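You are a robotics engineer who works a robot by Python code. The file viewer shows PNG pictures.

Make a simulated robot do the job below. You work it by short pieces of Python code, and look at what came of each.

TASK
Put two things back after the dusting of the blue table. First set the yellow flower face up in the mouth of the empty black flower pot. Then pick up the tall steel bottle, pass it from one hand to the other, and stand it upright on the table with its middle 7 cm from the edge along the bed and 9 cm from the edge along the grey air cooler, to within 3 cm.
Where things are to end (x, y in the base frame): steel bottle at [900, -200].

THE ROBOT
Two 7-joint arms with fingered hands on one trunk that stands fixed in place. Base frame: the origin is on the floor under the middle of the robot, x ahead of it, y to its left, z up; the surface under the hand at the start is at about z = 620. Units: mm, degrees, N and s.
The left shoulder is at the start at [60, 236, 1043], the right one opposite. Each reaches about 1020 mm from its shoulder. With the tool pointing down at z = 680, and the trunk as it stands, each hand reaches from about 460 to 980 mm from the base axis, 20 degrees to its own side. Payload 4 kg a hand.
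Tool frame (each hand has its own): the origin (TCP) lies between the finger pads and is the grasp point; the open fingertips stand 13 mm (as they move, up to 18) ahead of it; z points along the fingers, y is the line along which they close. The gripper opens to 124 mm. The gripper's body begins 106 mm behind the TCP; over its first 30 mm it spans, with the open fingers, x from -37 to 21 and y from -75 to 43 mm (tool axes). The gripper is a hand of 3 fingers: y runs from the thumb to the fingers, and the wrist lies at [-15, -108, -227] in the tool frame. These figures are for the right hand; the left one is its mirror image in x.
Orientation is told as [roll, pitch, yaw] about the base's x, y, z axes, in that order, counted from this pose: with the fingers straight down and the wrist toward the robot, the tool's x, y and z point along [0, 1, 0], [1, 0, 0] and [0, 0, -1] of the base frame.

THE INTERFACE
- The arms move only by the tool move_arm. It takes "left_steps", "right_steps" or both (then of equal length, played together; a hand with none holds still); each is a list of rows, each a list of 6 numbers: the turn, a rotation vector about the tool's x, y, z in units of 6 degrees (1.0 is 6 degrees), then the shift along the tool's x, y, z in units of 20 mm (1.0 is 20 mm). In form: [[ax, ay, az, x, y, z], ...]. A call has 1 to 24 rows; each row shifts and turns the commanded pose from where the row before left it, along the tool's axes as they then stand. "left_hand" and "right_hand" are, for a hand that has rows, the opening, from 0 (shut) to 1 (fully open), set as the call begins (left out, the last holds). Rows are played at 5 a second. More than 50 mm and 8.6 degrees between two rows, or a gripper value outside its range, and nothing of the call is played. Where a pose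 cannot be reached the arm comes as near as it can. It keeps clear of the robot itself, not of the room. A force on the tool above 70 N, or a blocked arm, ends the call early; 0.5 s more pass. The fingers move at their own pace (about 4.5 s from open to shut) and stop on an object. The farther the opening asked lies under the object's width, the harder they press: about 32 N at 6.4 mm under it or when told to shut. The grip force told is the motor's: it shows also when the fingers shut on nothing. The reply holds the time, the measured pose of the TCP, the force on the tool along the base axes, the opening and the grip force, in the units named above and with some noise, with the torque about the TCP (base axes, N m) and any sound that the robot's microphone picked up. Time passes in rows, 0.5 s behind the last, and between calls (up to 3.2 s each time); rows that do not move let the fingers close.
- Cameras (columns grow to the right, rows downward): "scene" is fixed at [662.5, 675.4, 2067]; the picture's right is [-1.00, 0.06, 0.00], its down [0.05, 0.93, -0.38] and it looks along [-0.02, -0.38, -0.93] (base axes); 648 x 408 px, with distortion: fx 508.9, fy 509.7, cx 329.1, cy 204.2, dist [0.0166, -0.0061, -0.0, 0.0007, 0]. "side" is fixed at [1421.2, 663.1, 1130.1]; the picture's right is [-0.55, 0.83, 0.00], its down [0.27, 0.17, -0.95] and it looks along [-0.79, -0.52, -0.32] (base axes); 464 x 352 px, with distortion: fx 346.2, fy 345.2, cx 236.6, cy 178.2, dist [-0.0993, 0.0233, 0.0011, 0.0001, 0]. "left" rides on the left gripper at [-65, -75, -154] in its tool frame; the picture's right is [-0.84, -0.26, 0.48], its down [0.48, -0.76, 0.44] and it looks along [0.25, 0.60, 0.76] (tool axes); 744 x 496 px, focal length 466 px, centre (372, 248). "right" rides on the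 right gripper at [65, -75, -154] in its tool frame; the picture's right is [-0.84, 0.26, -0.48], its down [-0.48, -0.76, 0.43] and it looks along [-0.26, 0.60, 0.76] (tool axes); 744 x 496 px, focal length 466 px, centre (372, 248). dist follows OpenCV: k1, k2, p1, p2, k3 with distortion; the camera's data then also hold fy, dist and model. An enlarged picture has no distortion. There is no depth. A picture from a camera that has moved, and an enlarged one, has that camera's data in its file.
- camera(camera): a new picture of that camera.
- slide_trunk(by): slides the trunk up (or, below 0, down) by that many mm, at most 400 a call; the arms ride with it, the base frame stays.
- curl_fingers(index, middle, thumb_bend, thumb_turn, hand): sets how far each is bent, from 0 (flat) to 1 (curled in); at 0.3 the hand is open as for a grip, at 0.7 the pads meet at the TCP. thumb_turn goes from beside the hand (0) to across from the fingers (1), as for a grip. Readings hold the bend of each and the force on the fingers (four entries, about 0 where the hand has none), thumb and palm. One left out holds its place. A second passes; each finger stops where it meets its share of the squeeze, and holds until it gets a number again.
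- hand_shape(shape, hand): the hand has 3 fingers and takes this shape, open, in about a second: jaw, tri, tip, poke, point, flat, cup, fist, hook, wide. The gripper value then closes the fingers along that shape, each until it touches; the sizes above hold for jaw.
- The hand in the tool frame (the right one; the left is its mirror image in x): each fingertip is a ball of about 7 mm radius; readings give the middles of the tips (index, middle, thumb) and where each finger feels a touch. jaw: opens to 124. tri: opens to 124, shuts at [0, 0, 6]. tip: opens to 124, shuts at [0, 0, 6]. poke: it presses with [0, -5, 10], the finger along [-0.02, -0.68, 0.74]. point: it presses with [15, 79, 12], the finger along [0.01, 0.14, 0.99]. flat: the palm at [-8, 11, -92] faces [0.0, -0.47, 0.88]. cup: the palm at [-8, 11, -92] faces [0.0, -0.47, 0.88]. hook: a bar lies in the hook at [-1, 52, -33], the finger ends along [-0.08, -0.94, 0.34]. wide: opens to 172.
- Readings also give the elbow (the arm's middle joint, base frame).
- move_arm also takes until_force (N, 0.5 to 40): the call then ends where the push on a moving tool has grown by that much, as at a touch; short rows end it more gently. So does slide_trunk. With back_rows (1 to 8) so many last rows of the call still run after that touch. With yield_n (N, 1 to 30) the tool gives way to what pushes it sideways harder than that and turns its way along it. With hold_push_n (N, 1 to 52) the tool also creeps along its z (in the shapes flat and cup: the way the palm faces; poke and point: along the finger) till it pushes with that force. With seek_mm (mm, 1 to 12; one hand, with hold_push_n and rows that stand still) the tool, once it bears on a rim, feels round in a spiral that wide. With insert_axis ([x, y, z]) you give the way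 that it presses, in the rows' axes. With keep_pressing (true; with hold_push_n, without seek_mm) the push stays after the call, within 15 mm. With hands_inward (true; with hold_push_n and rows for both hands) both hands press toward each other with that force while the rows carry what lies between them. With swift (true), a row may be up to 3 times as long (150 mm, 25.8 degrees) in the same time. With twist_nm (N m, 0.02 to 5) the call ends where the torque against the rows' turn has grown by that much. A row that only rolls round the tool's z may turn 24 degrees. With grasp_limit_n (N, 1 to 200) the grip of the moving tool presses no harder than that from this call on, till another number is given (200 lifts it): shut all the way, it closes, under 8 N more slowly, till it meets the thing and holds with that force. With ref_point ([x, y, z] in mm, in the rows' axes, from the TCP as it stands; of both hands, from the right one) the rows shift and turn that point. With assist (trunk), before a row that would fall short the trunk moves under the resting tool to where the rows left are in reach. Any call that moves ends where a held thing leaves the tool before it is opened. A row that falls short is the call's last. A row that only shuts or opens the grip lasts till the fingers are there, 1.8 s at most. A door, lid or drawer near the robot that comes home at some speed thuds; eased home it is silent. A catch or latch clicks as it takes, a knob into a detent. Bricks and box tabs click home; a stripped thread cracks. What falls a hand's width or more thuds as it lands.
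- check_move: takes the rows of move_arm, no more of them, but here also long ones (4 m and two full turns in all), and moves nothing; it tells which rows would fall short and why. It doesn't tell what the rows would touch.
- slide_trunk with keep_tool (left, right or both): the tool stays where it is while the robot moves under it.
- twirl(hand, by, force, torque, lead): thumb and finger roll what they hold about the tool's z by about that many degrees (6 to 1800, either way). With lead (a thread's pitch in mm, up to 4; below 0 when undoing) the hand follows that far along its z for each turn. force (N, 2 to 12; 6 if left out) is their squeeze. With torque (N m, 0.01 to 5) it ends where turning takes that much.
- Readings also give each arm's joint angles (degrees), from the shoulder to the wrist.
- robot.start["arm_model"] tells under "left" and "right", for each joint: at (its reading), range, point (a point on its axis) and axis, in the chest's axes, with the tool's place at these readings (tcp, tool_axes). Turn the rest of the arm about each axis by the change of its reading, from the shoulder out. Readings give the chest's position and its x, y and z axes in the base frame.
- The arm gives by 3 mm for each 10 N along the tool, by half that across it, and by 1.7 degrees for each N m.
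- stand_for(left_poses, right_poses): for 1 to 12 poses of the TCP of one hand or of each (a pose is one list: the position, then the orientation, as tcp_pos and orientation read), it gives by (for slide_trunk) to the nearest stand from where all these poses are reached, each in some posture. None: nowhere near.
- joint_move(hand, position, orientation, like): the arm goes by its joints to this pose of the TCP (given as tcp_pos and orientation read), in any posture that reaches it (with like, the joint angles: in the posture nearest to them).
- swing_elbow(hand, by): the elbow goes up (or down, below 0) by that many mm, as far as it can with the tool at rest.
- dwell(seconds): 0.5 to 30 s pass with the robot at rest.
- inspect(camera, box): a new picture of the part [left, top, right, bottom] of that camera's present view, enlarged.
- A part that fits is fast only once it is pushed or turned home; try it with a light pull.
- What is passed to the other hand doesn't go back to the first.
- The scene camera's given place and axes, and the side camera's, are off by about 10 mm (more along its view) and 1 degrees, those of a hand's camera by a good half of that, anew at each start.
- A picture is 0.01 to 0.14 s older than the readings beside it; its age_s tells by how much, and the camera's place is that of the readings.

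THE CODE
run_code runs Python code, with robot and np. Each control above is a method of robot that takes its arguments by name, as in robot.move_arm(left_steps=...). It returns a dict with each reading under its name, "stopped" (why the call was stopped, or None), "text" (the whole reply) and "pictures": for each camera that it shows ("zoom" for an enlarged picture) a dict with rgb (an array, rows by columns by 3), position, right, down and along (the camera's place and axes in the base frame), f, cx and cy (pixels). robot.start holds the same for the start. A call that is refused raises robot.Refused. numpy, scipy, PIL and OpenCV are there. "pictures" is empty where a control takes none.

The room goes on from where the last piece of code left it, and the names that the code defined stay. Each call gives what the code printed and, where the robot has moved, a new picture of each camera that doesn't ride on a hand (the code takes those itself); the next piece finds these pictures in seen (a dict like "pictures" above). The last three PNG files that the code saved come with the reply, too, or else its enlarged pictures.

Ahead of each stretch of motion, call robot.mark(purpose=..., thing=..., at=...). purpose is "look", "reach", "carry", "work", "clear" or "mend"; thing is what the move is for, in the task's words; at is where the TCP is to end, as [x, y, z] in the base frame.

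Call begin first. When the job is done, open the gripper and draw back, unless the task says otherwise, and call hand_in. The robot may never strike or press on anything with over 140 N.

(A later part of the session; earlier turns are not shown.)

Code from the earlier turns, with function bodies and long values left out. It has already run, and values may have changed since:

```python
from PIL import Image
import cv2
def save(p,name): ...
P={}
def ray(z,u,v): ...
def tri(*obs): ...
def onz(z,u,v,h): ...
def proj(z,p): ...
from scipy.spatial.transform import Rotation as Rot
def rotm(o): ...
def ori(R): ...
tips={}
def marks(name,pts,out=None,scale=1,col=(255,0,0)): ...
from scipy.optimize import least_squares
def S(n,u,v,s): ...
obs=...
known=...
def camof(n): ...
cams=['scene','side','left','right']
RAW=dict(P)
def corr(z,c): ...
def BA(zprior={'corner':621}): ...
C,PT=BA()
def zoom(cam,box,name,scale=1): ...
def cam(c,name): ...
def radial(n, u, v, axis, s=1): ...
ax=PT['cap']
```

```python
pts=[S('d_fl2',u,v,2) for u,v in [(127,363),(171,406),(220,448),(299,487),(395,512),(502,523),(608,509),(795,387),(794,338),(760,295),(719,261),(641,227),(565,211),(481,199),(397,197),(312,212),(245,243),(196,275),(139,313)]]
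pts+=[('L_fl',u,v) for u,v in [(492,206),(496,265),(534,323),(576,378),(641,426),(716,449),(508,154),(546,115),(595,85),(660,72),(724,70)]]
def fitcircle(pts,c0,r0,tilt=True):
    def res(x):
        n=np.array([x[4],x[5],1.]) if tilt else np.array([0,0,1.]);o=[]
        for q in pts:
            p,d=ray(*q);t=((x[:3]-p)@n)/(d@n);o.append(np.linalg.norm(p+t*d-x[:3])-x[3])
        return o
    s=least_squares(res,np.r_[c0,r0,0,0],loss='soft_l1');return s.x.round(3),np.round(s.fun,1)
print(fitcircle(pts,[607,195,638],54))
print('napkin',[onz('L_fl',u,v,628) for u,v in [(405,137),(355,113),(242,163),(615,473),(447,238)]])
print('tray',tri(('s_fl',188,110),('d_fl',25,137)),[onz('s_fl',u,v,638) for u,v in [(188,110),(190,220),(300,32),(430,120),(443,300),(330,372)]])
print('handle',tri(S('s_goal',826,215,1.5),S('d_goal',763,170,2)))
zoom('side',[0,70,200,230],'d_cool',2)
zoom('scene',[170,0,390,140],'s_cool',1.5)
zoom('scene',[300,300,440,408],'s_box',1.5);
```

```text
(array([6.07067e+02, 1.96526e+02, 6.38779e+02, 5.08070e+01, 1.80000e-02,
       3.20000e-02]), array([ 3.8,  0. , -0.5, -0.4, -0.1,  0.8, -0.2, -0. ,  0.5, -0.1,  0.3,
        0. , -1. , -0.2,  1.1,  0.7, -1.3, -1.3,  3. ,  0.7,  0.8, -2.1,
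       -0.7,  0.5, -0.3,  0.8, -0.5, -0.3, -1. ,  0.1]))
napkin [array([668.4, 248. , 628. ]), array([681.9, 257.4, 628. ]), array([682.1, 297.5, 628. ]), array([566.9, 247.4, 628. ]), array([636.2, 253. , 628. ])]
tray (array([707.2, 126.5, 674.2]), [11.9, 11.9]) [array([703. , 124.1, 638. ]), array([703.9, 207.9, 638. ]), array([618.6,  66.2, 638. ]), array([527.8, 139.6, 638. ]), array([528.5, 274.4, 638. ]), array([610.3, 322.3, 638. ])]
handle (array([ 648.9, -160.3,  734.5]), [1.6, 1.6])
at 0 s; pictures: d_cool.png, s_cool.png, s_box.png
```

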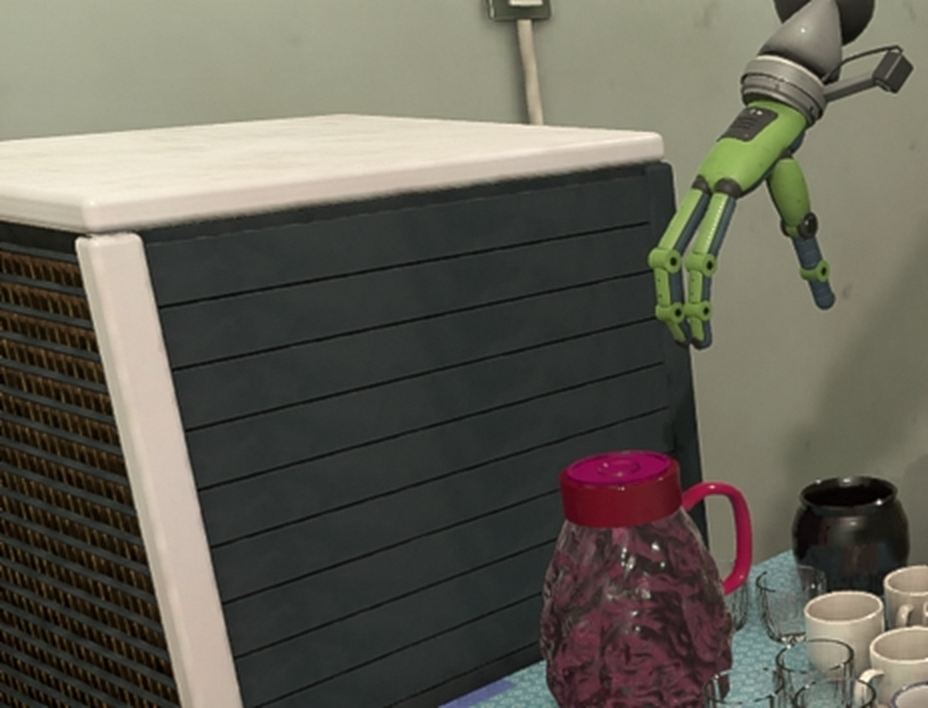

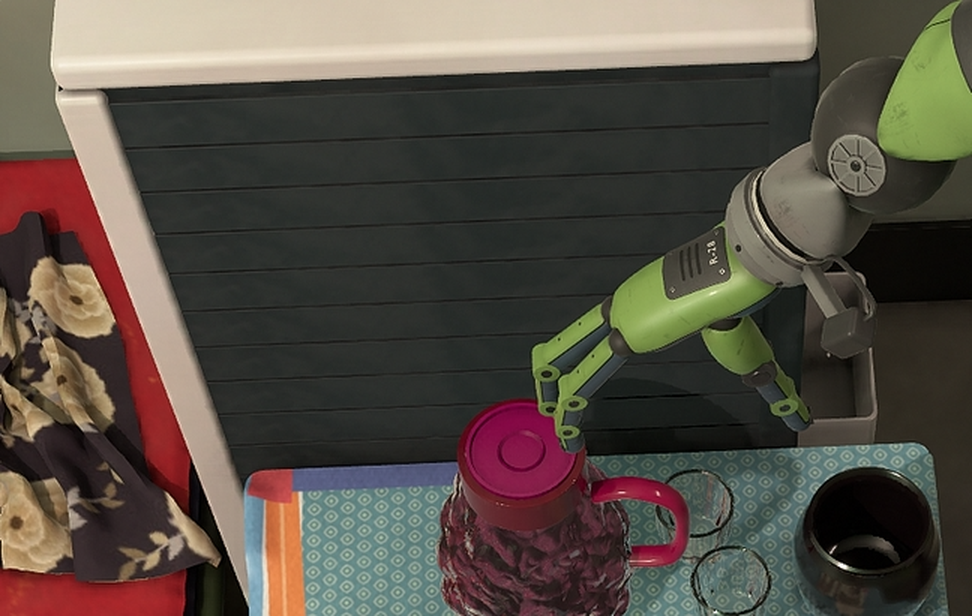

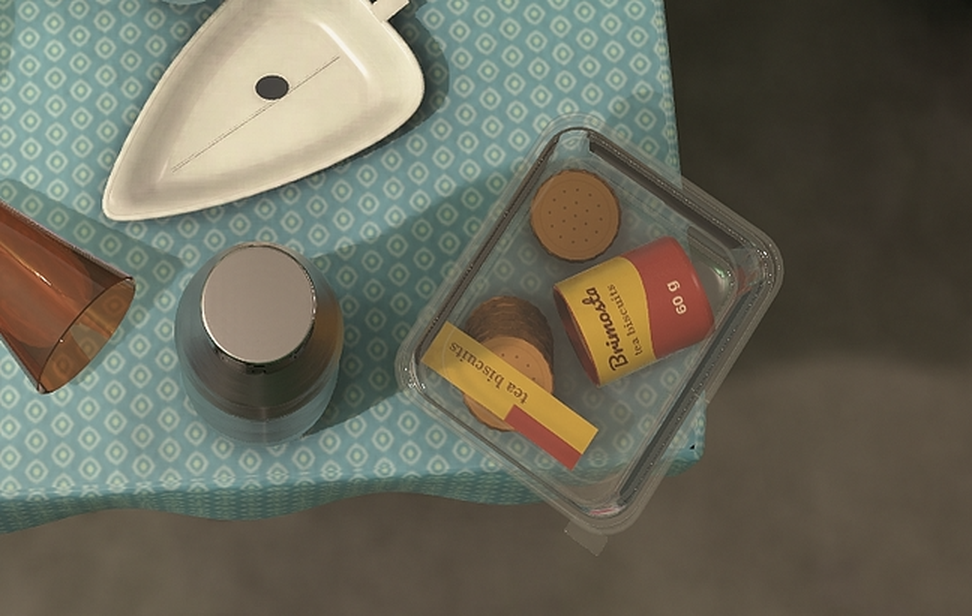

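```python
print('cooler',tri(S('s_cool',55,62,1.5),S('d_cool',92,201,2)),tri(S('s_cool',812,35,1.5),S('d_cool',658,133,2)))
print('box tab',tri(S('s_box',588,546,1.5),S('d_bot',658,426,2)))
from scipy.spatial.transform import Slerp
from scipy.interpolate import PchipInterpolator
state=dict(robot.start)
def pose(h): return np.array(state[h+'_tcp_pos'],float),rotm(state[h+'_orientation'])
def torows(p,R,poses):
    rows=[]
    for q,Q in poses:
        rv=Rot.from_matrix(R.T@Q).as_rotvec(degrees=True);d=R.T@(np.array(q)-p)
        rows.append([float(x) for x in np.r_[rv/6,d/20]]);p=np.array(q,float);R=Q
    return rows
def path(start,wps,n=None,step=30,ang=6,ease=True):
    ps=[np.array(start[0],float)]+[np.array(w[0],float) for w in wps];Rs=[start[1]]+[w[1] for w in wps]
    c=[0]
    for i in range(1,len(ps)):
        c.append(c[-1]+max(np.linalg.norm(ps[i]-ps[i-1])/step,np.degrees(Rot.from_matrix(Rs[i-1].T@Rs[i]).magnitude())/ang,1e-3))
    c=np.array(c)
    if n is None:n=int(np.ceil(c[-1]))+(2 if ease else 0)
    w=np.ones(n)
    if ease and n>=4: w[0]=w[-1]=.35;w[1]=w[-2]=.72
    s=np.minimum(np.cumsum(w)/w.sum()*c[-1],c[-1])
    f=PchipInterpolator(c,np.array(ps));g=Slerp(c,Rot.from_matrix(np.array(Rs)))
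    return [(f(t),g(t).as_matrix()) for t in s]
def show(r,hs=('left','right')):
    print('t',r.get('time_s'),'stopped',r['stopped'],[l for l in r['text'].split('\n') if 'sound' in l.lower() or 'heard' in l.lower()])
    for h in hs:
        print(h,{k[len(h)+1:]:r[k] for k in r if k.startswith(h+'_')})
def go(L=None,Rr=None,check=False,**kw):
    global state
    a={}
    if L is not None:a['left_steps']=torows(*pose('left'),L)
    if Rr is not None:a['right_steps']=torows(*pose('right'),Rr)
    if check:
        r=robot.check_move(**a);print(r['text']);return r
    r=robot.move_arm(**a,**kw);state.update(r);show(r,[h for h,x in(('left',L),('right',Rr)) if x is not None]);return r
def side_left(th,tilt):
    th=np.radians(th);t=np.radians(tilt)
    z=np.array([np.cos(th)*np.cos(t),np.sin(th)*np.cos(t),-np.sin(t)]);y=np.array([-np.sin(th),np.cos(th),0]);return np.array([np.cross(y,z),y,z]).T
AM=robot.start['arm_model']
def fk(h,q):
    m=AM[h];T=np.eye(4);pts=[]
    for i in range(7):
        p=np.array(m['point'][i]);a=np.array(m['axis'][i]);pts.append(T[:3,:3]@p+T[:3,3])
        Q=Rot.from_rotvec(a/np.linalg.norm(a)*np.radians(q[i]-m['at'][i])).as_matrix();U=np.eye(4);U[:3,:3]=Q;U[:3,3]=p-Q@p;T=T@U
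    cp=np.array(state['chest position']);cR=np.array(state['chest axes']).T
    return cp+cR@(T[:3,:3]@m['tcp']+T[:3,3]),cR@T[:3,:3]@np.array(m['tool_axes']).T,[cp+cR@p for p in pts]
def ik(h,p,R,q0):
    def res(q):
        a,B,_=fk(h,q);return np.r_[a-p,Rot.from_matrix(B.T@R).as_rotvec(degrees=True)*5,(q-q0)*.05]
    rg=np.array(AM[h]['range']);s=least_squares(res,q0,bounds=(rg[:,0],rg[:,1]));return s.x,np.linalg.norm(s.fun[:6])
def sim(h,poses,q=None):
    q=np.array(state[h+'_joint angles']) if q is None else q;e=0
    for p,R in poses:q,ee=ik(h,p,R,q);e=max(e,ee)
    pts=fk(h,q)[2];print(h,q.round(0),'err',round(e,1),'elbow',pts[3].round(),'wrist',pts[5].round());return q
for th,tilt in [(0,0),(-15,0),(-15,15),(-30,15),(-15,30)]:
    R=side_left(th,tilt);g=np.array([662,545,775]);print(th,tilt,ori(R).round())
    q=sim('left',path(pose('left'),[(g-R[:,2]*90,R),(g,R)]))
    R2=side_left(th-35,tilt)
    q=sim('left',path((g,R),[(g+[0,0,130],R),([780,130,905],R2)]),q)
```

```text
cooler (array([1010.5, -307.9, 1020.4]), [1.1, 1.1]) (array([ 564.6, -307. , 1023.5]), [1.9, 1.9])
box tab (array([520.6, 633.7, 677.3]), [0.9, 0.9])
0 0 [-90.   0.  90.]
left [ 69.  70.  37. 109. -22. -84.  43.] err 0.0 elbow [ 222.  599. 1020.] wrist [435. 437. 760.]
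left [ 37.  72.  47. 111. -13. -74.  29.] err 0.0 elbow [ 384.  467. 1064.] wrist [533. 172. 890.]
-15 0 [-90.   0.  75.]
left [ 92.  91.  65. 106. -45. -47.  23.] err 0.1 elbow [ 78. 601. 885.] wrist [415. 500. 760.]
left [ 54.  86.  65. 108. -24. -45.  12.] err 0.0 elbow [322. 522. 953.] wrist [552. 235. 890.]
-15 15 [-75.   0.  75.]
left [ 84.  71.  54. 111. -23. -53.  21.] err 0.1 elbow [ 130.  627. 1018.] wrist [419. 499. 819.]
left [ 45.  67.  56. 110.  -3. -46.   9.] err 0.0 elbow [ 346.  510. 1085.] wrist [554. 232. 949.]
-30 15 [-75.   0.  60.]
left [ 97.  91.  77. 104. -13. -20. -17.] err 0.1 elbow [ 51. 604. 890.] wrist [415. 563. 819.]
left [ 54.  78.  69. 103.   5. -22. -16.] err 0.0 elbow [ 318.  537. 1008.] wrist [588. 287. 949.]
-15 30 [-60.   0.  75.]
left [ 69.  52.  38. 113.  -4. -51.  24.] err 0.1 elbow [ 201.  593. 1147.] wrist [437. 494. 875.]
left [ 31.  51.  40. 109.  16. -41.   8.] err 0.0 elbow [ 354.  448. 1207.] wrist [ 567.  217. 1005.]
at 0 s; pictures: none, as the robot has not moved
```

```python
def handsph(h,w=124):
    k=(124-w)/2
    ch=[[(8.5,69-k,5,8),(10,80-k*.8,-18,10),(10,80-k*.5,-55,11),(10,38,-105,14)],
        [(-8.5,69-k,5,8),(-12,80-k*.8,-18,10),(-14,80-k*.5,-55,11),(-16,38,-105,14)],
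        [(0,-69+k,2,8),(0,-62+k*.8,-22,10),(0,-52+k*.5,-58,15),(0,-35,-110,19)],
        [(-5,22,-115,28),(-15,-66,-171,42),(-15,-108,-227,55)],[(65,-75,-154,24),(20,-75,-170,15)]]
    o=[]
    for c in ch:
        c=np.array(c,float)
        for a,b in zip(c[:-1],c[1:]):
            for t in np.linspace(0,1,4):o.append(a+(b-a)*t)
    o=np.array(o)
    if h=='left':o[:,0]*=-1
    return o
OB={'bottle':(662,546,37,825),'cap':(662,546,28,895),'jug':(755,-171,72,735),'jugtop':(755,-171,50,806),'jughandle':(672,-162,32,775),'pot':(520,-160,52,690),'potrim':(520,-160,44,718),
 'bigW':(691,344,48,713),'bigB':(827,180,45,714),'black':(757,243,30,674),'cupC':(757,163,32,675),'box':(530,545,100,685),'blue':(767,319,30,673),'cupA':(870,98,32,679),'blue2':(728,98,30,674)}
for n in ['m1','m2','m3','m4','g1','g2','g3','g4','g5']:OB[n]=(PT[n][0],PT[n][1],32,676)
def world(h,p,R,w=124):
    s=handsph(h,w);return np.array(p)+s[:,:3]@R.T,s[:,3]
def clear(h,poses,w=124,skip=(),top=4):
    best={}
    for i,(p,R) in enumerate(poses):
        c,r=world(h,p,R,w)
        ds={}
        for n,(x,y,rad,zt) in OB.items():
            if n in skip:continue
            a=np.hypot(c[:,0]-x,c[:,1]-y)-rad;b=c[:,2]-zt
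            ds[n]=(np.where((a>0)&(b>0),np.hypot(a,b),np.maximum(a,b))-r).min()
        e=np.maximum(np.maximum([560,-800,0]-c,c-[1015,-303,1028]),0);ds['cooler']=(np.linalg.norm(e,axis=1)-r).min()
        for n,d in ds.items():
            if n not in best or d<best[n][0]:best[n]=(round(float(d)),i)
    print(h,sorted(best.items(),key=lambda t:t[1])[:top])
def mutual(L,Rr,wl=124,wr=124):
    o=[]
    for a,b in zip(L,Rr):
        c,r=world('left',*a,wl);c2,r2=world('right',*b,wr)
        o.append(round(float((np.linalg.norm(c[:,None]-c2[None],axis=2)-r[:,None]-r2[None]).min())))
    print('mutual',o)
RL=side_left(-15,15);GB=np.array([662.3,545.5,772.])
preL=GB-RL[:,2]*105
RF=rotm([0,0,25]);FL=np.array([607,195.5,640.])
pl,Rl=pose('left');sl=Slerp([0,1],Rot.from_matrix([Rl,RL]))
Lp=path((pl,Rl),[([560,440,850],sl(.5).as_matrix()),(preL,RL)],n=18)
pr,Rr_=pose('right')
Rp=path((pr,Rr_),[([615,130,820],rotm([0,0,20])),([607,195.5,705],RF)],n=18)
clear('left',Lp);clear('right',Rp);mutual(Lp,Rp)
print(np.abs(np.array(torows(pl,Rl,Lp))).max(0), max(np.linalg.norm(r[:3]) for r in torows(pl,Rl,Lp))*6)
sim('right',Rp)
go(Lp,Rp,check=True);
```

```text
left [('cap', (19, 11)), ('bottle', (20, 11)), ('box', (97, 17)), ('bigW', (139, 0))]
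right [('bigW', (50, 17)), ('black', (55, 17)), ('cupC', (64, 17)), ('jugtop', (87, 0))]
mutual [273, 266, 259, 253, 249, 247, 246, 245, 245, 246, 248, 251, 255, 258, 255, 255, 257, 259]
[0.50323204 0.65573251 0.65546834 0.77859429 0.76934738 0.20958007] 6.329548854143335
right [-51.  73. -22.  90.  55.  -5. -39.] err 0.0 elbow [ 319.    9. 1222.] wrist [516. 136. 932.]
every row is in reach
left fingertips at the last pose, as now bent (base frame): [[587.0, 636.0, 806.0], [583.0, 637.0, 790.0], [547.0, 504.0, 799.0]]
right fingertips at the last pose, as now bent (base frame): [[666.0, 232.0, 701.0], [673.0, 217.0, 701.0], [544.0, 167.0, 704.0]]
at 0 s; pictures: scene, side
```

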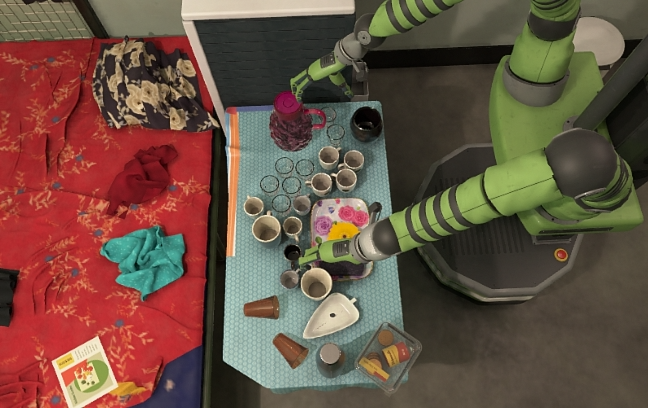

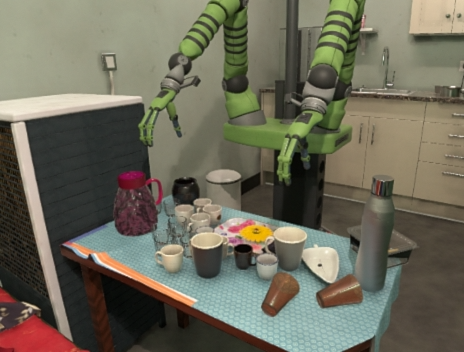

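```python
preL=GB-RL[:,2]*125
Lp=path((pl,Rl),[([535,440,855],sl(.5).as_matrix()),(preL,RL)],n=18)
clear('left',Lp);mutual(Lp,Rp);sim('left',Lp)
r=go(Lp,Rp,check=True)
assert 'every row is in reach' in r['text']
robot.mark(purpose='reach',thing='yellow flower',at=[607,195.5,640])
go(Lp,Rp,left_hand=1.0,right_hand=1.0)
cam('right','R1');cam('left','L1');zoom('side',[210,180,310,256],'d_fl3',2);
```

```text
left [('cap', (43, 11)), ('bottle', (45, 11)), ('box', (102, 17)), ('bigW', (139, 0))]
mutual [273, 266, 260, 255, 253, 252, 252, 252, 253, 254, 257, 261, 262, 257, 255, 256, 258, 261]
left [ 71.  44.  19. 124. -33. -68.  59.] err 0.1 elbow [ 169.  589. 1192.] wrist [303. 531. 848.]
every row is in reach
left fingertips at the last pose, as now bent (base frame): [[569.0, 640.0, 812.0], [565.0, 641.0, 795.0], [529.0, 508.0, 805.0]]
right fingertips at the last pose, as now bent (base frame): [[666.0, 232.0, 701.0], [673.0, 217.0, 701.0], [544.0, 167.0, 704.0]]
t 5.7 stopped None []
left {'tcp_pos': [544.0, 576.6, 806.8], 'orientation': [-75.1, -0.1, 75.0], 'contact_force': [-0.1, 0.0, -0.5], 'ft_torque': [-0.01, 0.0, 0.0], 'gripper_width': 123.8, 'grip_force': 0.0, 'shape': 'jaw', 'bend': [0.3, 0.3, 0.3, 0.98], 'finger forces': [0.0, 0.1, 0.0, 0.0, 0.0, 0.0], 'fingertips': [[-7.7, 69.4, 5.1], [8.1, 68.9, 4.7], [-0.1, -69.0, 2.1]], 'joint angles': [74.0, 43.8, 22.2, 125.4, -32.5, -67.6, 56.4], 'elbow': [158.3, 595.0, 1191.1]}
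right {'tcp_pos': [606.2, 195.9, 704.7], 'orientation': [-0.1, 0.2, 24.7], 'contact_force': [0.2, 0.6, 0.2], 'ft_torque': [0.01, 0.01, 0.0], 'gripper_width': 123.8, 'grip_force': 0.0, 'shape': 'jaw', 'bend': [0.3, 0.3, 0.3, 0.98], 'finger forces': [0.0, 0.0, 0.0, 0.0, 0.0, 0.1], 'fingertips': [[8.1, 68.6, 5.0], [-9.5, 69.5, 4.8], [0.4, -68.9, 1.6]], 'joint angles': [-50.0, 72.0, -21.0, 90.5, 59.5, -6.2, -43.9], 'elbow': [323.0, 7.0, 1225.3]}
at 6 s; pictures: scene, side, R1.png, L1.png, d_fl3.png
```

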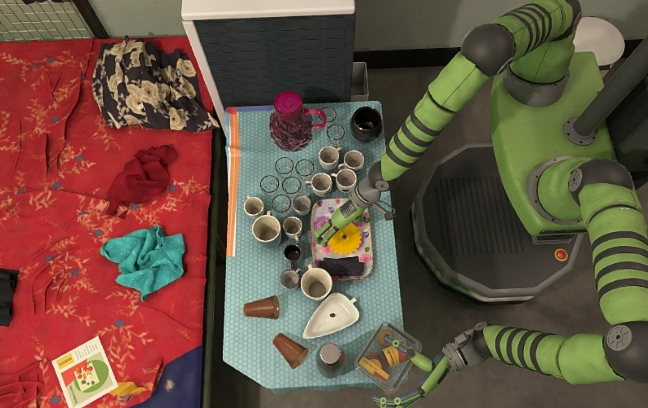

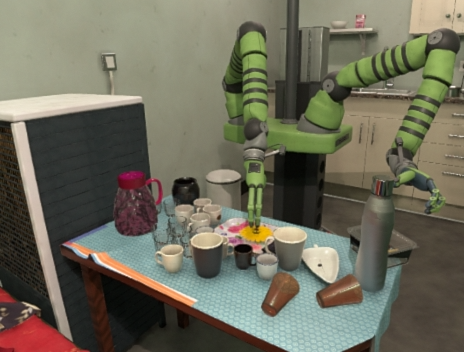

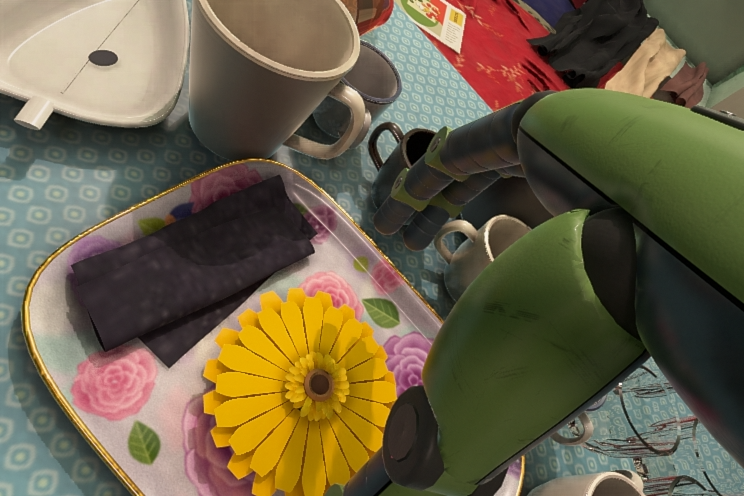

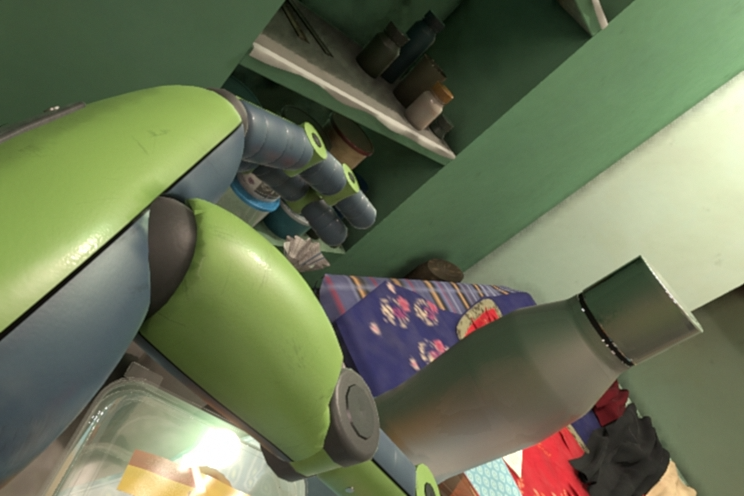

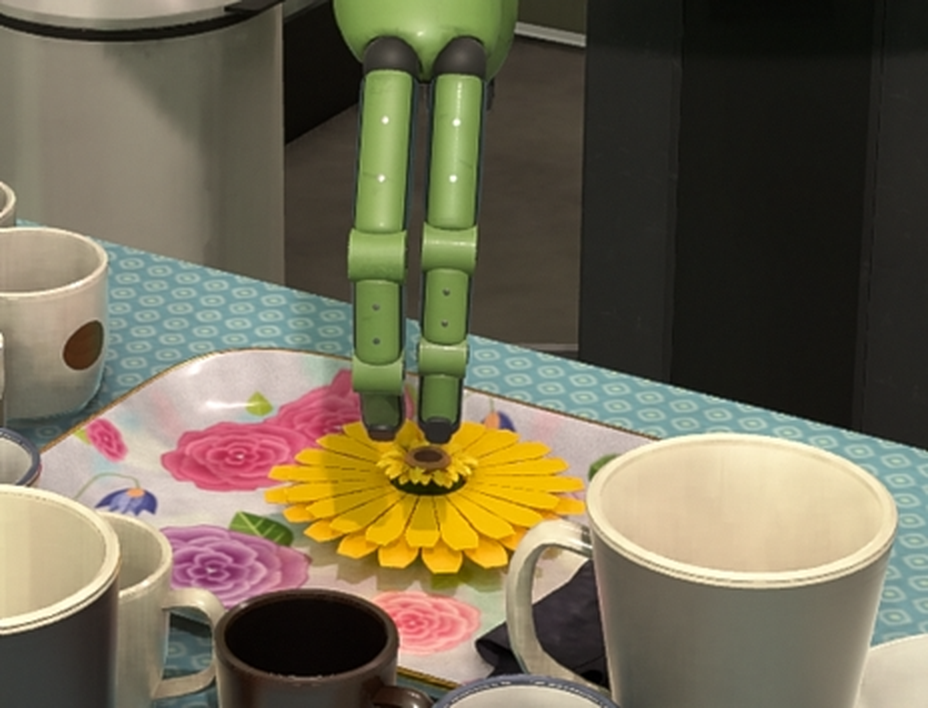

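```python
print(proj('R1',PT['flower']),proj('R1',PT['dot']),proj('L1',PT['cap']))
obs['flower'].append(('R1',319,383.5));obs['dot'].append(('R1',103,58));obs['cap'].append(('L1',672,294))
obs['nap']=[('R1',168,368),('L_fl',615,473)]
obs['nap2']=[('R1',281,175),('L_fl',242,163)]
obs.pop('rose')
C,PT=BA()
for n in RAW:P[n]=corr(RAW[n],C[camof(n)])
pts2=pts[1:18]+pts[19:]+[('R1',u,v) for u,v in [(296,289),(267,294),(243,312),(220,334),(206,367),(204,403),(213,438),(232,470),(323,293),(348,307),(369,327)]]
print(fitcircle(pts2,[607,195,638],52))
```

```text
[314.23314123 392.24602509] [93.5201785  59.44053975] [670.01093289 294.15200257]
flower [608.7 196.1 652.1] [1.3, 0.4, 0.5, 0.5]
pot [ 520.5 -159.3  717.1] [0.2, 0.2]
jug [ 755.2 -170.4  804.2] [0.4, 0.3, 0.2]
cap [663.9 546.  894.2] [0.0, 0.3, 0.3]
cupA [870.3  99.  679.2] [0.9, 0.5, 1.0, 0.5]
bigB [828.2 180.4 713.4] [1.4, 0.3, 1.5]
cupC [757.5 163.6 675.9] [0.1, 0.1]
black [758.2 243.1 673.7] [0.6, 0.3, 0.6]
blue [768.5 318.8 673.2] [0.3, 0.4, 0.7]
bigW [692.3 343.8 712. ] [1.0, 0.5, 0.8]
dot [653.9 415.6 624.6] [0.4, 0.5, 0.3, 0.8]
m1 [642.1 -60.9 674.9] [0.2, 0.3, 0.2]
m2 [566.2 -42.7 675.5] [0.1, 0.1]
m3 [593.   18.3 674.5] [0.4, 0.4]
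m4 [667.4  27.9 674. ] [0.7, 0.1, 0.5]
g1 [778.5 -33.9 671.1] [0.5, 0.3, 0.3]
g2 [716.4 -23.3 672. ] [0.3, 0.5, 0.4]
g3 [823.5  25.8 672.1] [0.1, 0.1]
g4 [757.3  33.2 672.7] [0.5, 0.4]
g5 [789.   91.4 672.4] [0.6, 0.8, 1.2]
rose2 [596.2 112.9 625.3] [1.1, 1.2]
rose3 [661.8 220.7 624.4] [1.1, 1.0]
corner [ 933.  -265.1  619.9] [0.0, 0.1]
nap [569.7 248.3 629.5] [0.2, 0.2]
nap2 [679.4 296.1 645.9] [0.8, 0.8]
d_rt [0.2 0.6]
d_rt [0.1 0.1]
d_rt [-0.8  0.2]
d_lt [ 0.8 -0.3]
d_lt [-0.4 -0.7]
d_lt [0.4 0.1]
s_rt [-0.2 -0.3]
s_rt [-0.7 -1.1]
s_fl [0.6 1.5]
L0 [-0.2  0.5]
L0 [ 0.3 -0.3]
R0 [0.1 0.8]
R0 [1.3 0.4]
{'scene': array([ 0.25, -0.71, -0.6 , -0.94, -2.18,  8.09]), 'side': array([-0.12,  0.11,  0.67, -1.64, -1.43, -5.11]), 'left': array([-0.15,  0.03, -0.03, -2.67,  4.08, -2.55]), 'right': array([ 0.44,  0.96,  0.5 , -1.66,  3.28, -0.59])}
(array([6.10052e+02, 1.98314e+02, 6.40586e+02, 5.00880e+01, 2.30000e-02,
       3.20000e-02]), array([ 0.7,  0. , -0.2, -0.1,  0.8, -0.2,  0.1,  0.6, -0.2,  0.2, -0.2,
       -1.2, -0.2,  1.3,  1.2, -0.5, -0.3,  0.1,  0.4, -2.1, -0.3,  1.2,
        0.7,  0.1, -1.2, -0.9, -1.5, -0.2,  1.1,  0.6, -2. , -0.9, -0.6,
       -0.5, -0.1,  0.7,  1.6,  0.7,  0.1]))
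at 6 s; pictures: none, as the robot has not moved
```

```python
FL=np.array([609,197,641.])
robot.mark(purpose='reach',thing='yellow flower',at=FL.tolist())
r=go(Rr=path(pose('right'),[(FL,RF)],n=7),until_force=5)
Z=[[0.]*6]
def hold(h,n,**kw):
    r=robot.move_arm(**{h+'_steps':Z*n},**kw);state.update(r);show(r,[h]);return r
if r['stopped'] is None:
    hold('right',5,right_hand=0.68,grasp_limit_n=8)
cam('right','R2');zoom('side',[215,205,295,266],'d_fl4',2);
```

```text
t 9.4 stopped None []
right {'tcp_pos': [610.7, 196.5, 642.6], 'orientation': [0.0, -0.2, 25.0], 'contact_force': [0.5, -0.5, -0.5], 'ft_torque': [0.0, -0.01, 0.02], 'gripper_width': 123.8, 'grip_force': 0.1, 'shape': 'jaw', 'bend': [0.3, 0.3, 0.3, 0.98], 'finger forces': [0.0, 0.1, 0.0, 0.1, 0.0, 0.0], 'fingertips': [[8.1, 68.6, 5.0], [-9.5, 69.5, 4.8], [0.4, -68.9, 1.6]], 'joint angles': [-42.0, 77.5, -12.9, 86.7, 51.9, -13.2, -42.5], 'elbow': [359.9, -8.8, 1178.1]}
t 11.4 stopped stopped in row 5 (right hand): the held thing left the tool; the commanded pose is now the measured one []
right {'tcp_pos': [610.8, 196.5, 642.6], 'orientation': [0.0, -0.2, 25.0], 'contact_force': [1.0, -0.2, 0.6], 'mean force': [0.27, 0.02, 0.0], 'ft_torque': [0.01, -0.04, 0.02], 'gripper_width': 82.0, 'grip_force': 0.0, 'shape': 'jaw', 'bend': [0.43, 0.43, 0.44, 0.99], 'finger forces': [0.0, 0.1, 0.0, 0.0, 0.0, 0.0], 'fingertips': [[7.8, 49.3, 5.6], [-9.0, 49.2, 4.4], [0.2, -48.7, 5.8]], 'joint angles': [-42.0, 77.5, -13.0, 86.7, 51.9, -13.2, -42.5], 'elbow': [359.9, -8.8, 1178.1]}
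at 12 s; pictures: scene, side, R2.png, d_fl4.png
```

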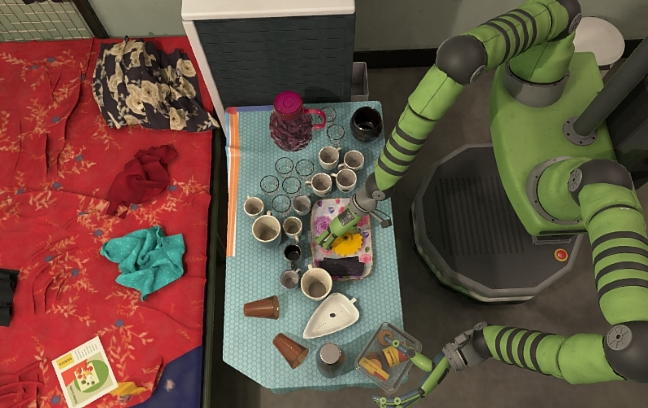

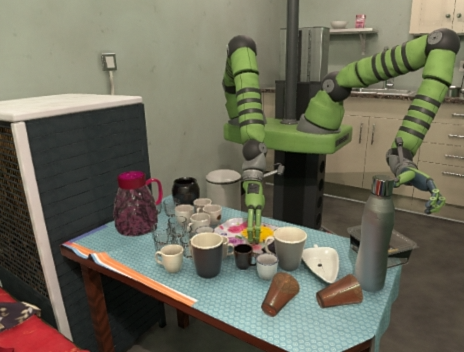

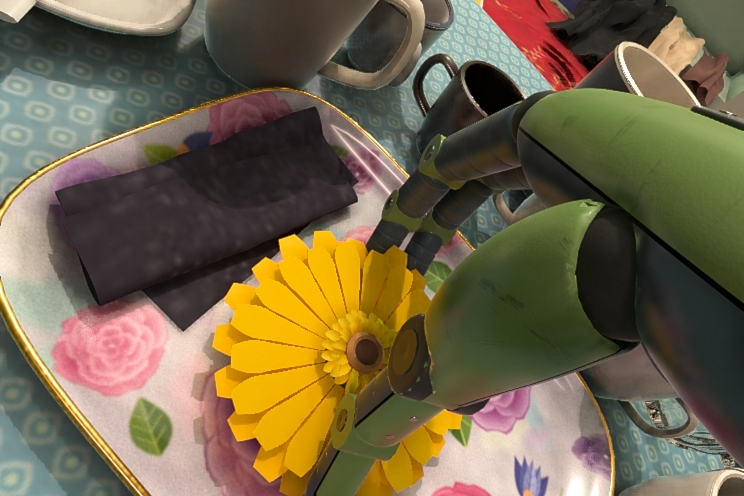

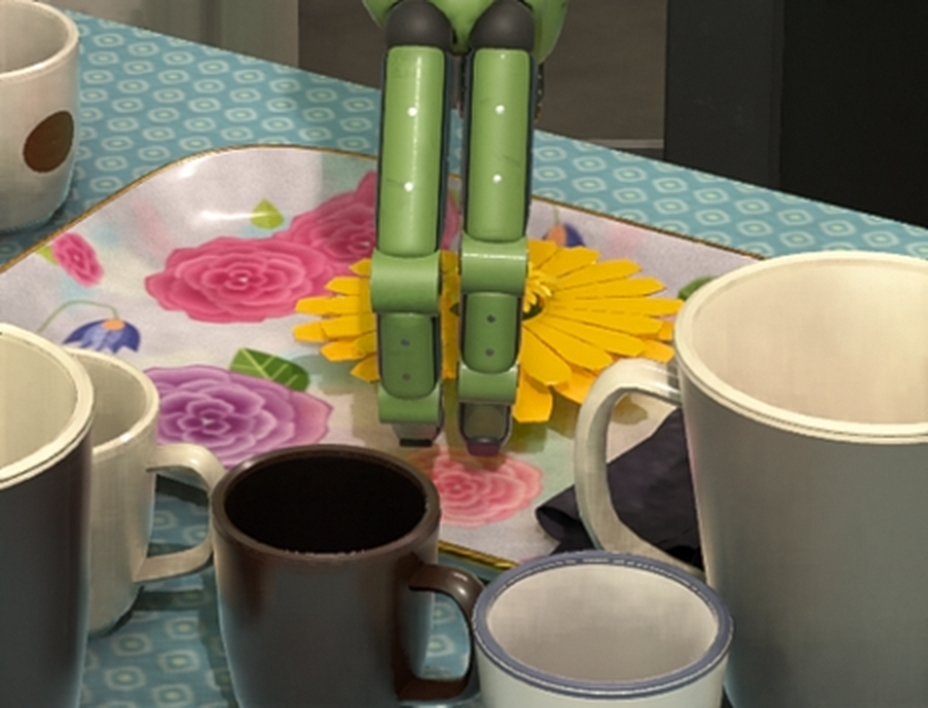

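```python
zoom('scene',[300,205,400,275],'s_fl5',1.5);zoom('right',[200,220,500,496],'R_fl5');cam('left','L2');
print(onz('R2',367,350,652))
```

```text
[605.8 198.9 652. ]
at 12 s; pictures: s_fl5.png, R_fl5.png, L2.png
```

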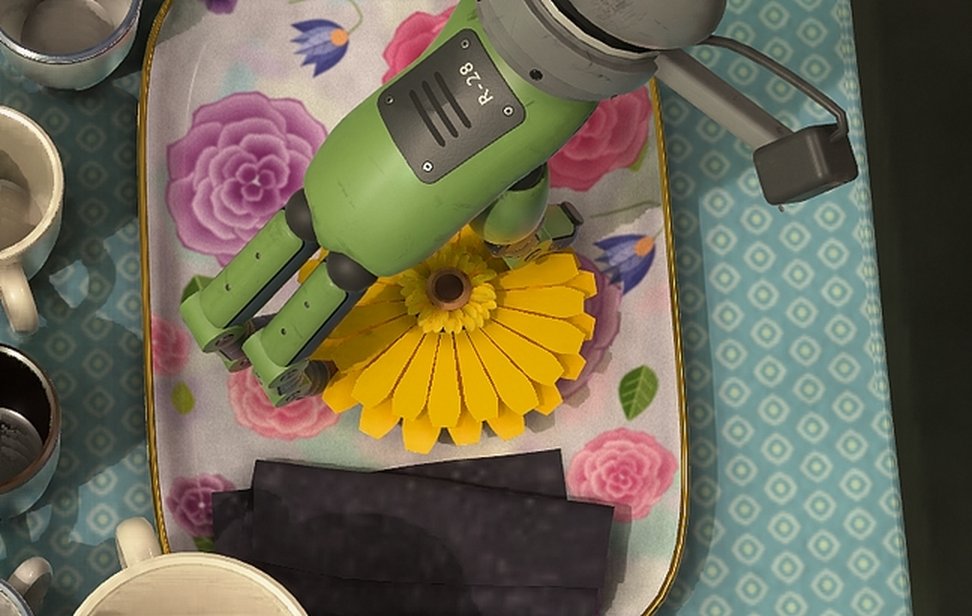

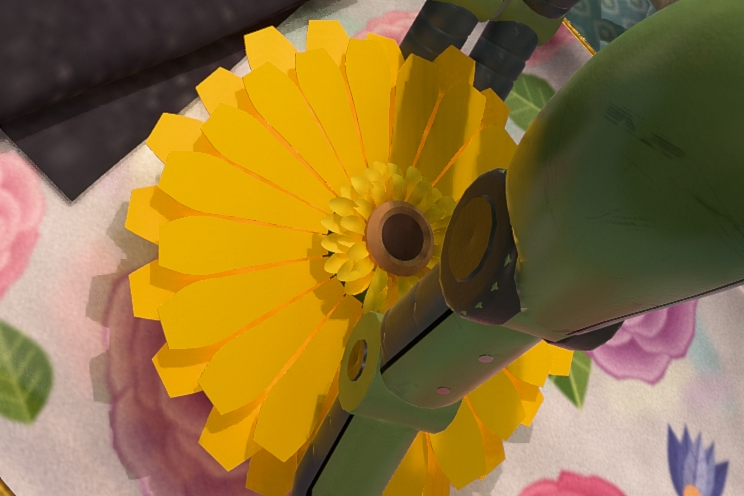

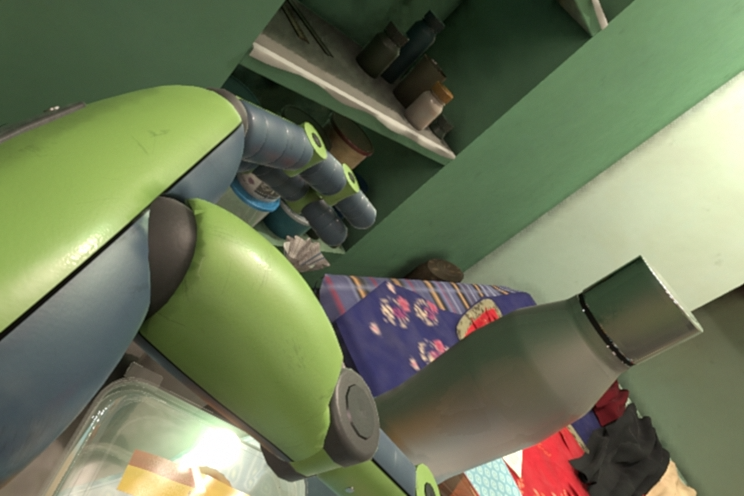

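```python
print(tri(S('s_fl5',449,287,1.5),('R_fl5',402,236)))
pts3=[('R_fl5',u,v) for u,v in [(323,20),(260,30),(209,77),(155,127),(128,208),(131,290),(161,376),(213,457),(384,37),(462,52),(562,362),(530,410),(492,467)]]
pts3+=[S('s_fl5',u,v,1.5) for u,v in [(329,404),(370,434),(418,451),(468,443),(514,436),(554,409),(582,371),(594,328),(594,282)]]
pts3+=[S('d_fl4',u,v,2) for u,v in [(293,335),(297,310),(322,354),(357,376),(535,421),(585,410),(330,280),(590,250),(632,263),(662,283),(548,242)]]
f,e=fitcircle(pts3,[607,197,642],51);print(f,e)
p,R=pose('right');n=np.array([f[4],f[5],1]);n/=np.linalg.norm(n)
print('centre in tool',R.T@(f[:3]-p),'normal',R.T@n,np.degrees(np.arccos(n[2])))
for t in state['right_fingertips']:
    q=p+R@np.array(t)-f[:3];print((p+R@np.array(t)).round(1),'axial',round(q@n,1),'radial',round(np.linalg.norm(q-n*(q@n)),1))
```

```text
(array([604.3, 199.1, 653.4]), [0.3, 0.3])
[ 6.06999e+02  2.00972e+02  6.40444e+02  5.13670e+01 -2.00000e-02
  9.00000e-03] [ 1.3  1.1 -2.6 -0.5 -0.4 -0.6 -0.5  1.  -0.8  6.4  0.8 -1.9 -0.3 -0.7
 -0.7 -0.2 -2.8 -0.2  0.4  0.7  0.3  0.6  3.   1.4 -1.3 -2.6  3.4  0.9
 -2.   0.   1.2  0.2 -0.6]
centre in tool [ 5.65938044 -1.5624434   2.15055916] normal [ 0.01660514 -0.01082925 -0.99980348] 1.2563931306579004
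[652.2 224.4 637.2] axial -4.0 radial 50.9
[659.2 209.1 638.4] axial -3.0 radial 52.8
[566.6 176.1 636.6] axial -3.2 radial 47.5
at 12 s; pictures: none, as the robot has not moved
```

```python
def topview(n,c,z,half=65,s=4):
    g=np.arange(-half,half,1/s);X,Y=np.meshgrid(g,g)
    pts=np.stack([c[0]-Y,c[1]-X,np.full_like(X,z)],-1).reshape(-1,3)
    uv=proj(n,pts).reshape(len(g),len(g),2).astype(np.float32)
    return cv2.remap(np.asarray(P[n]['rgb']).astype(np.uint8),uv[...,0],uv[...,1],cv2.INTER_CUBIC)
a=topview('R1',[610,198.3],640.5);b=topview('R_fl5',[607,201],640.5);c=topview('s_fl',[610,198.3],640.5);d=topview('s_fl5',[607,201],640.5)
for im in (b,d):
  for t in state['right_fingertips']:
    q=p+R@np.array(t);cv2.circle(im,(int((65-(q[1]-201))*4),int((65-(q[0]-607))*4)),28,(255,0,0),1)
Image.fromarray(np.vstack([np.hstack([a,b]),np.hstack([c,d])])).save('tv.png')
```

```text
at 12 s; pictures: tv.png
```

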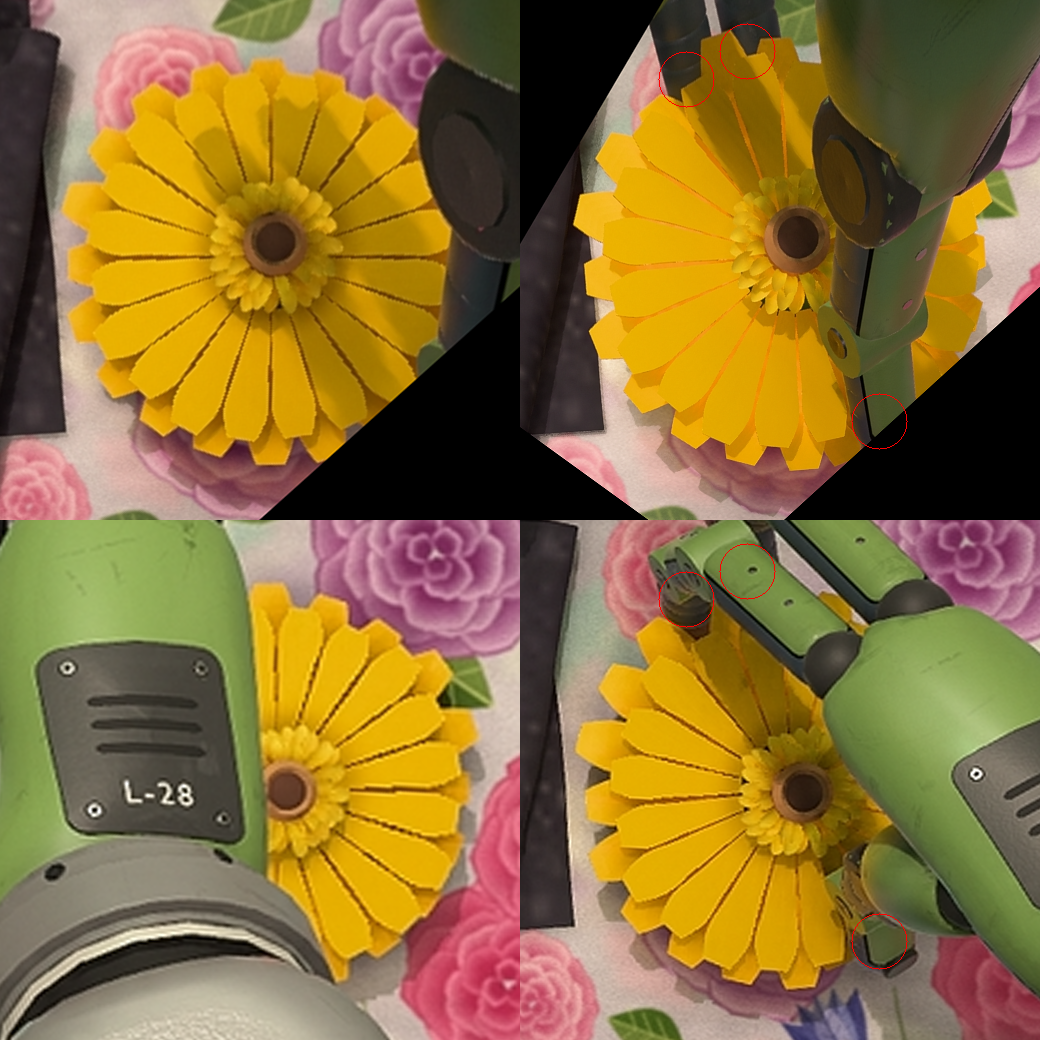

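```python
zoom('right',[310,300,430,400],'R_hub');zoom('side',[218,205,295,263],'d_hub',2.5);zoom('right',[270,370,470,496],'R_th');
```

```text
at 12 s; pictures: R_hub.png, d_hub.png, R_th.png
```

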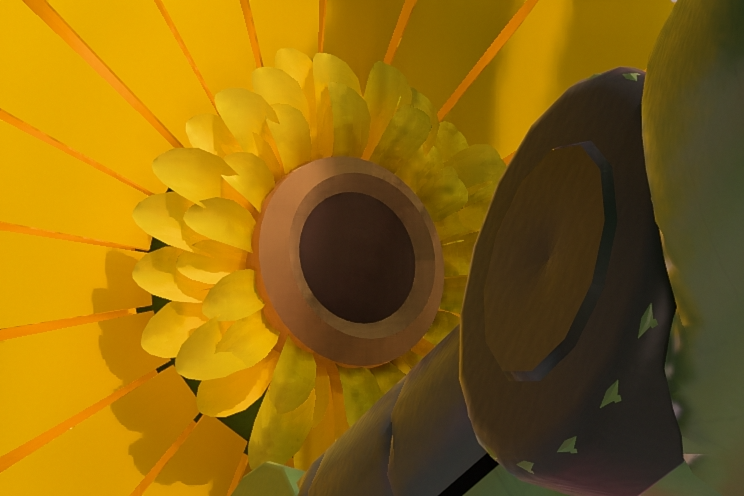

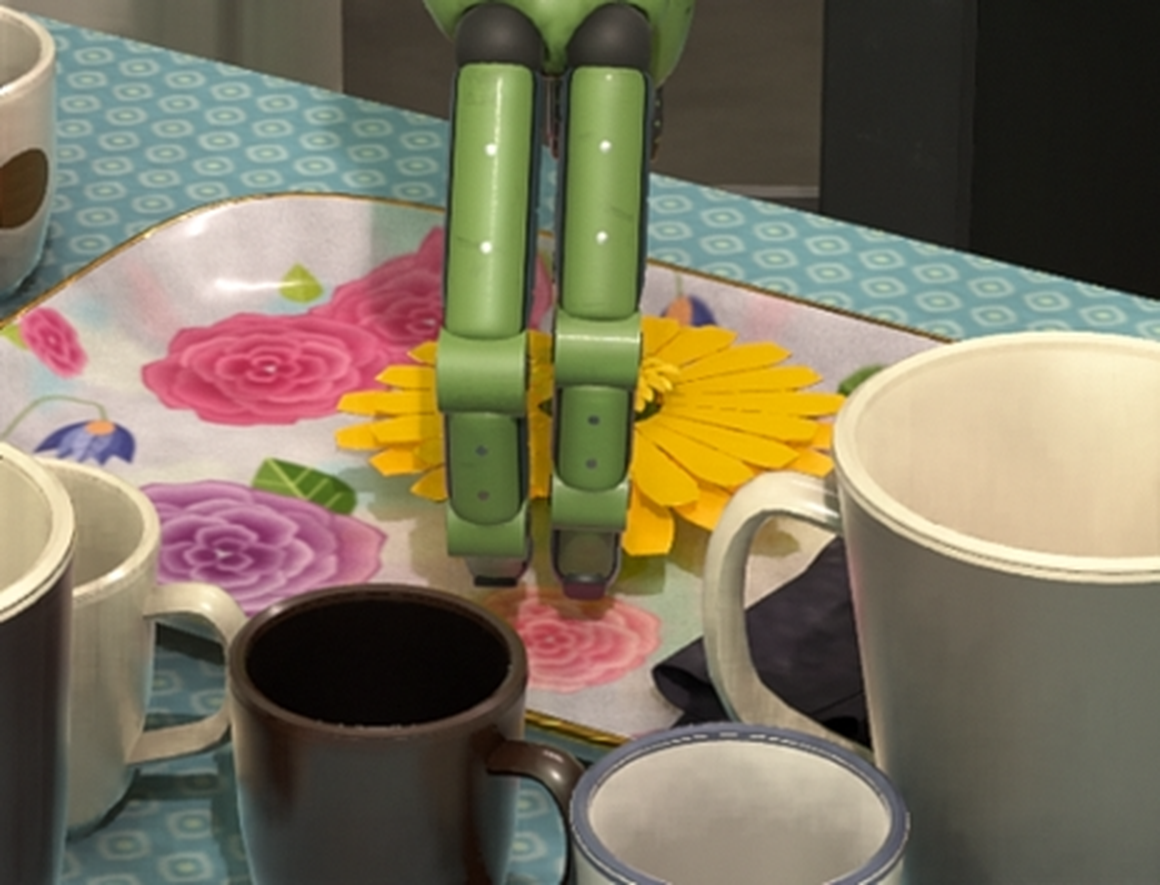

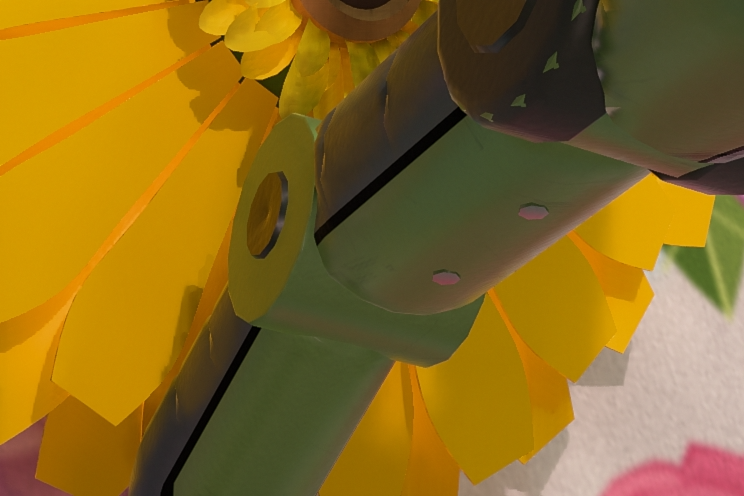

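```python
robot.mark(purpose='reach',thing='yellow flower',at=[608,200,642])
r=go(Rr=path(pose('right'),[([608.3,199.8,642],RF)],n=5,ease=False),right_hand=0.45,grasp_limit_n=8)
cam('right','R3');zoom('side',[218,205,295,263],'d_hub2',2);zoom('scene',[300,205,400,275],'s_fl6',1.5);
```

```text
t 13.2 stopped None []
right {'tcp_pos': [608.1, 199.4, 642.5], 'orientation': [0.0, -0.2, 25.0], 'contact_force': [0.3, -0.6, 0.2], 'ft_torque': [-0.01, 0.01, -0.02], 'gripper_width': 43.4, 'grip_force': 1.5, 'shape': 'jaw', 'bend': [0.56, 0.55, 0.57, 1.0], 'finger forces': [0.2, 0.1, 0.0, 0.1, 0.0, 0.1], 'fingertips': [[7.6, 28.5, 5.2], [-9.1, 29.8, 4.5], [-0.3, -26.9, 7.6]], 'joint angles': [-42.5, 77.6, -13.1, 86.7, 52.3, -13.3, -42.4], 'elbow': [356.4, -6.7, 1178.0]}
at 14 s; pictures: scene, side, R3.png, d_hub2.png, s_fl6.png
```

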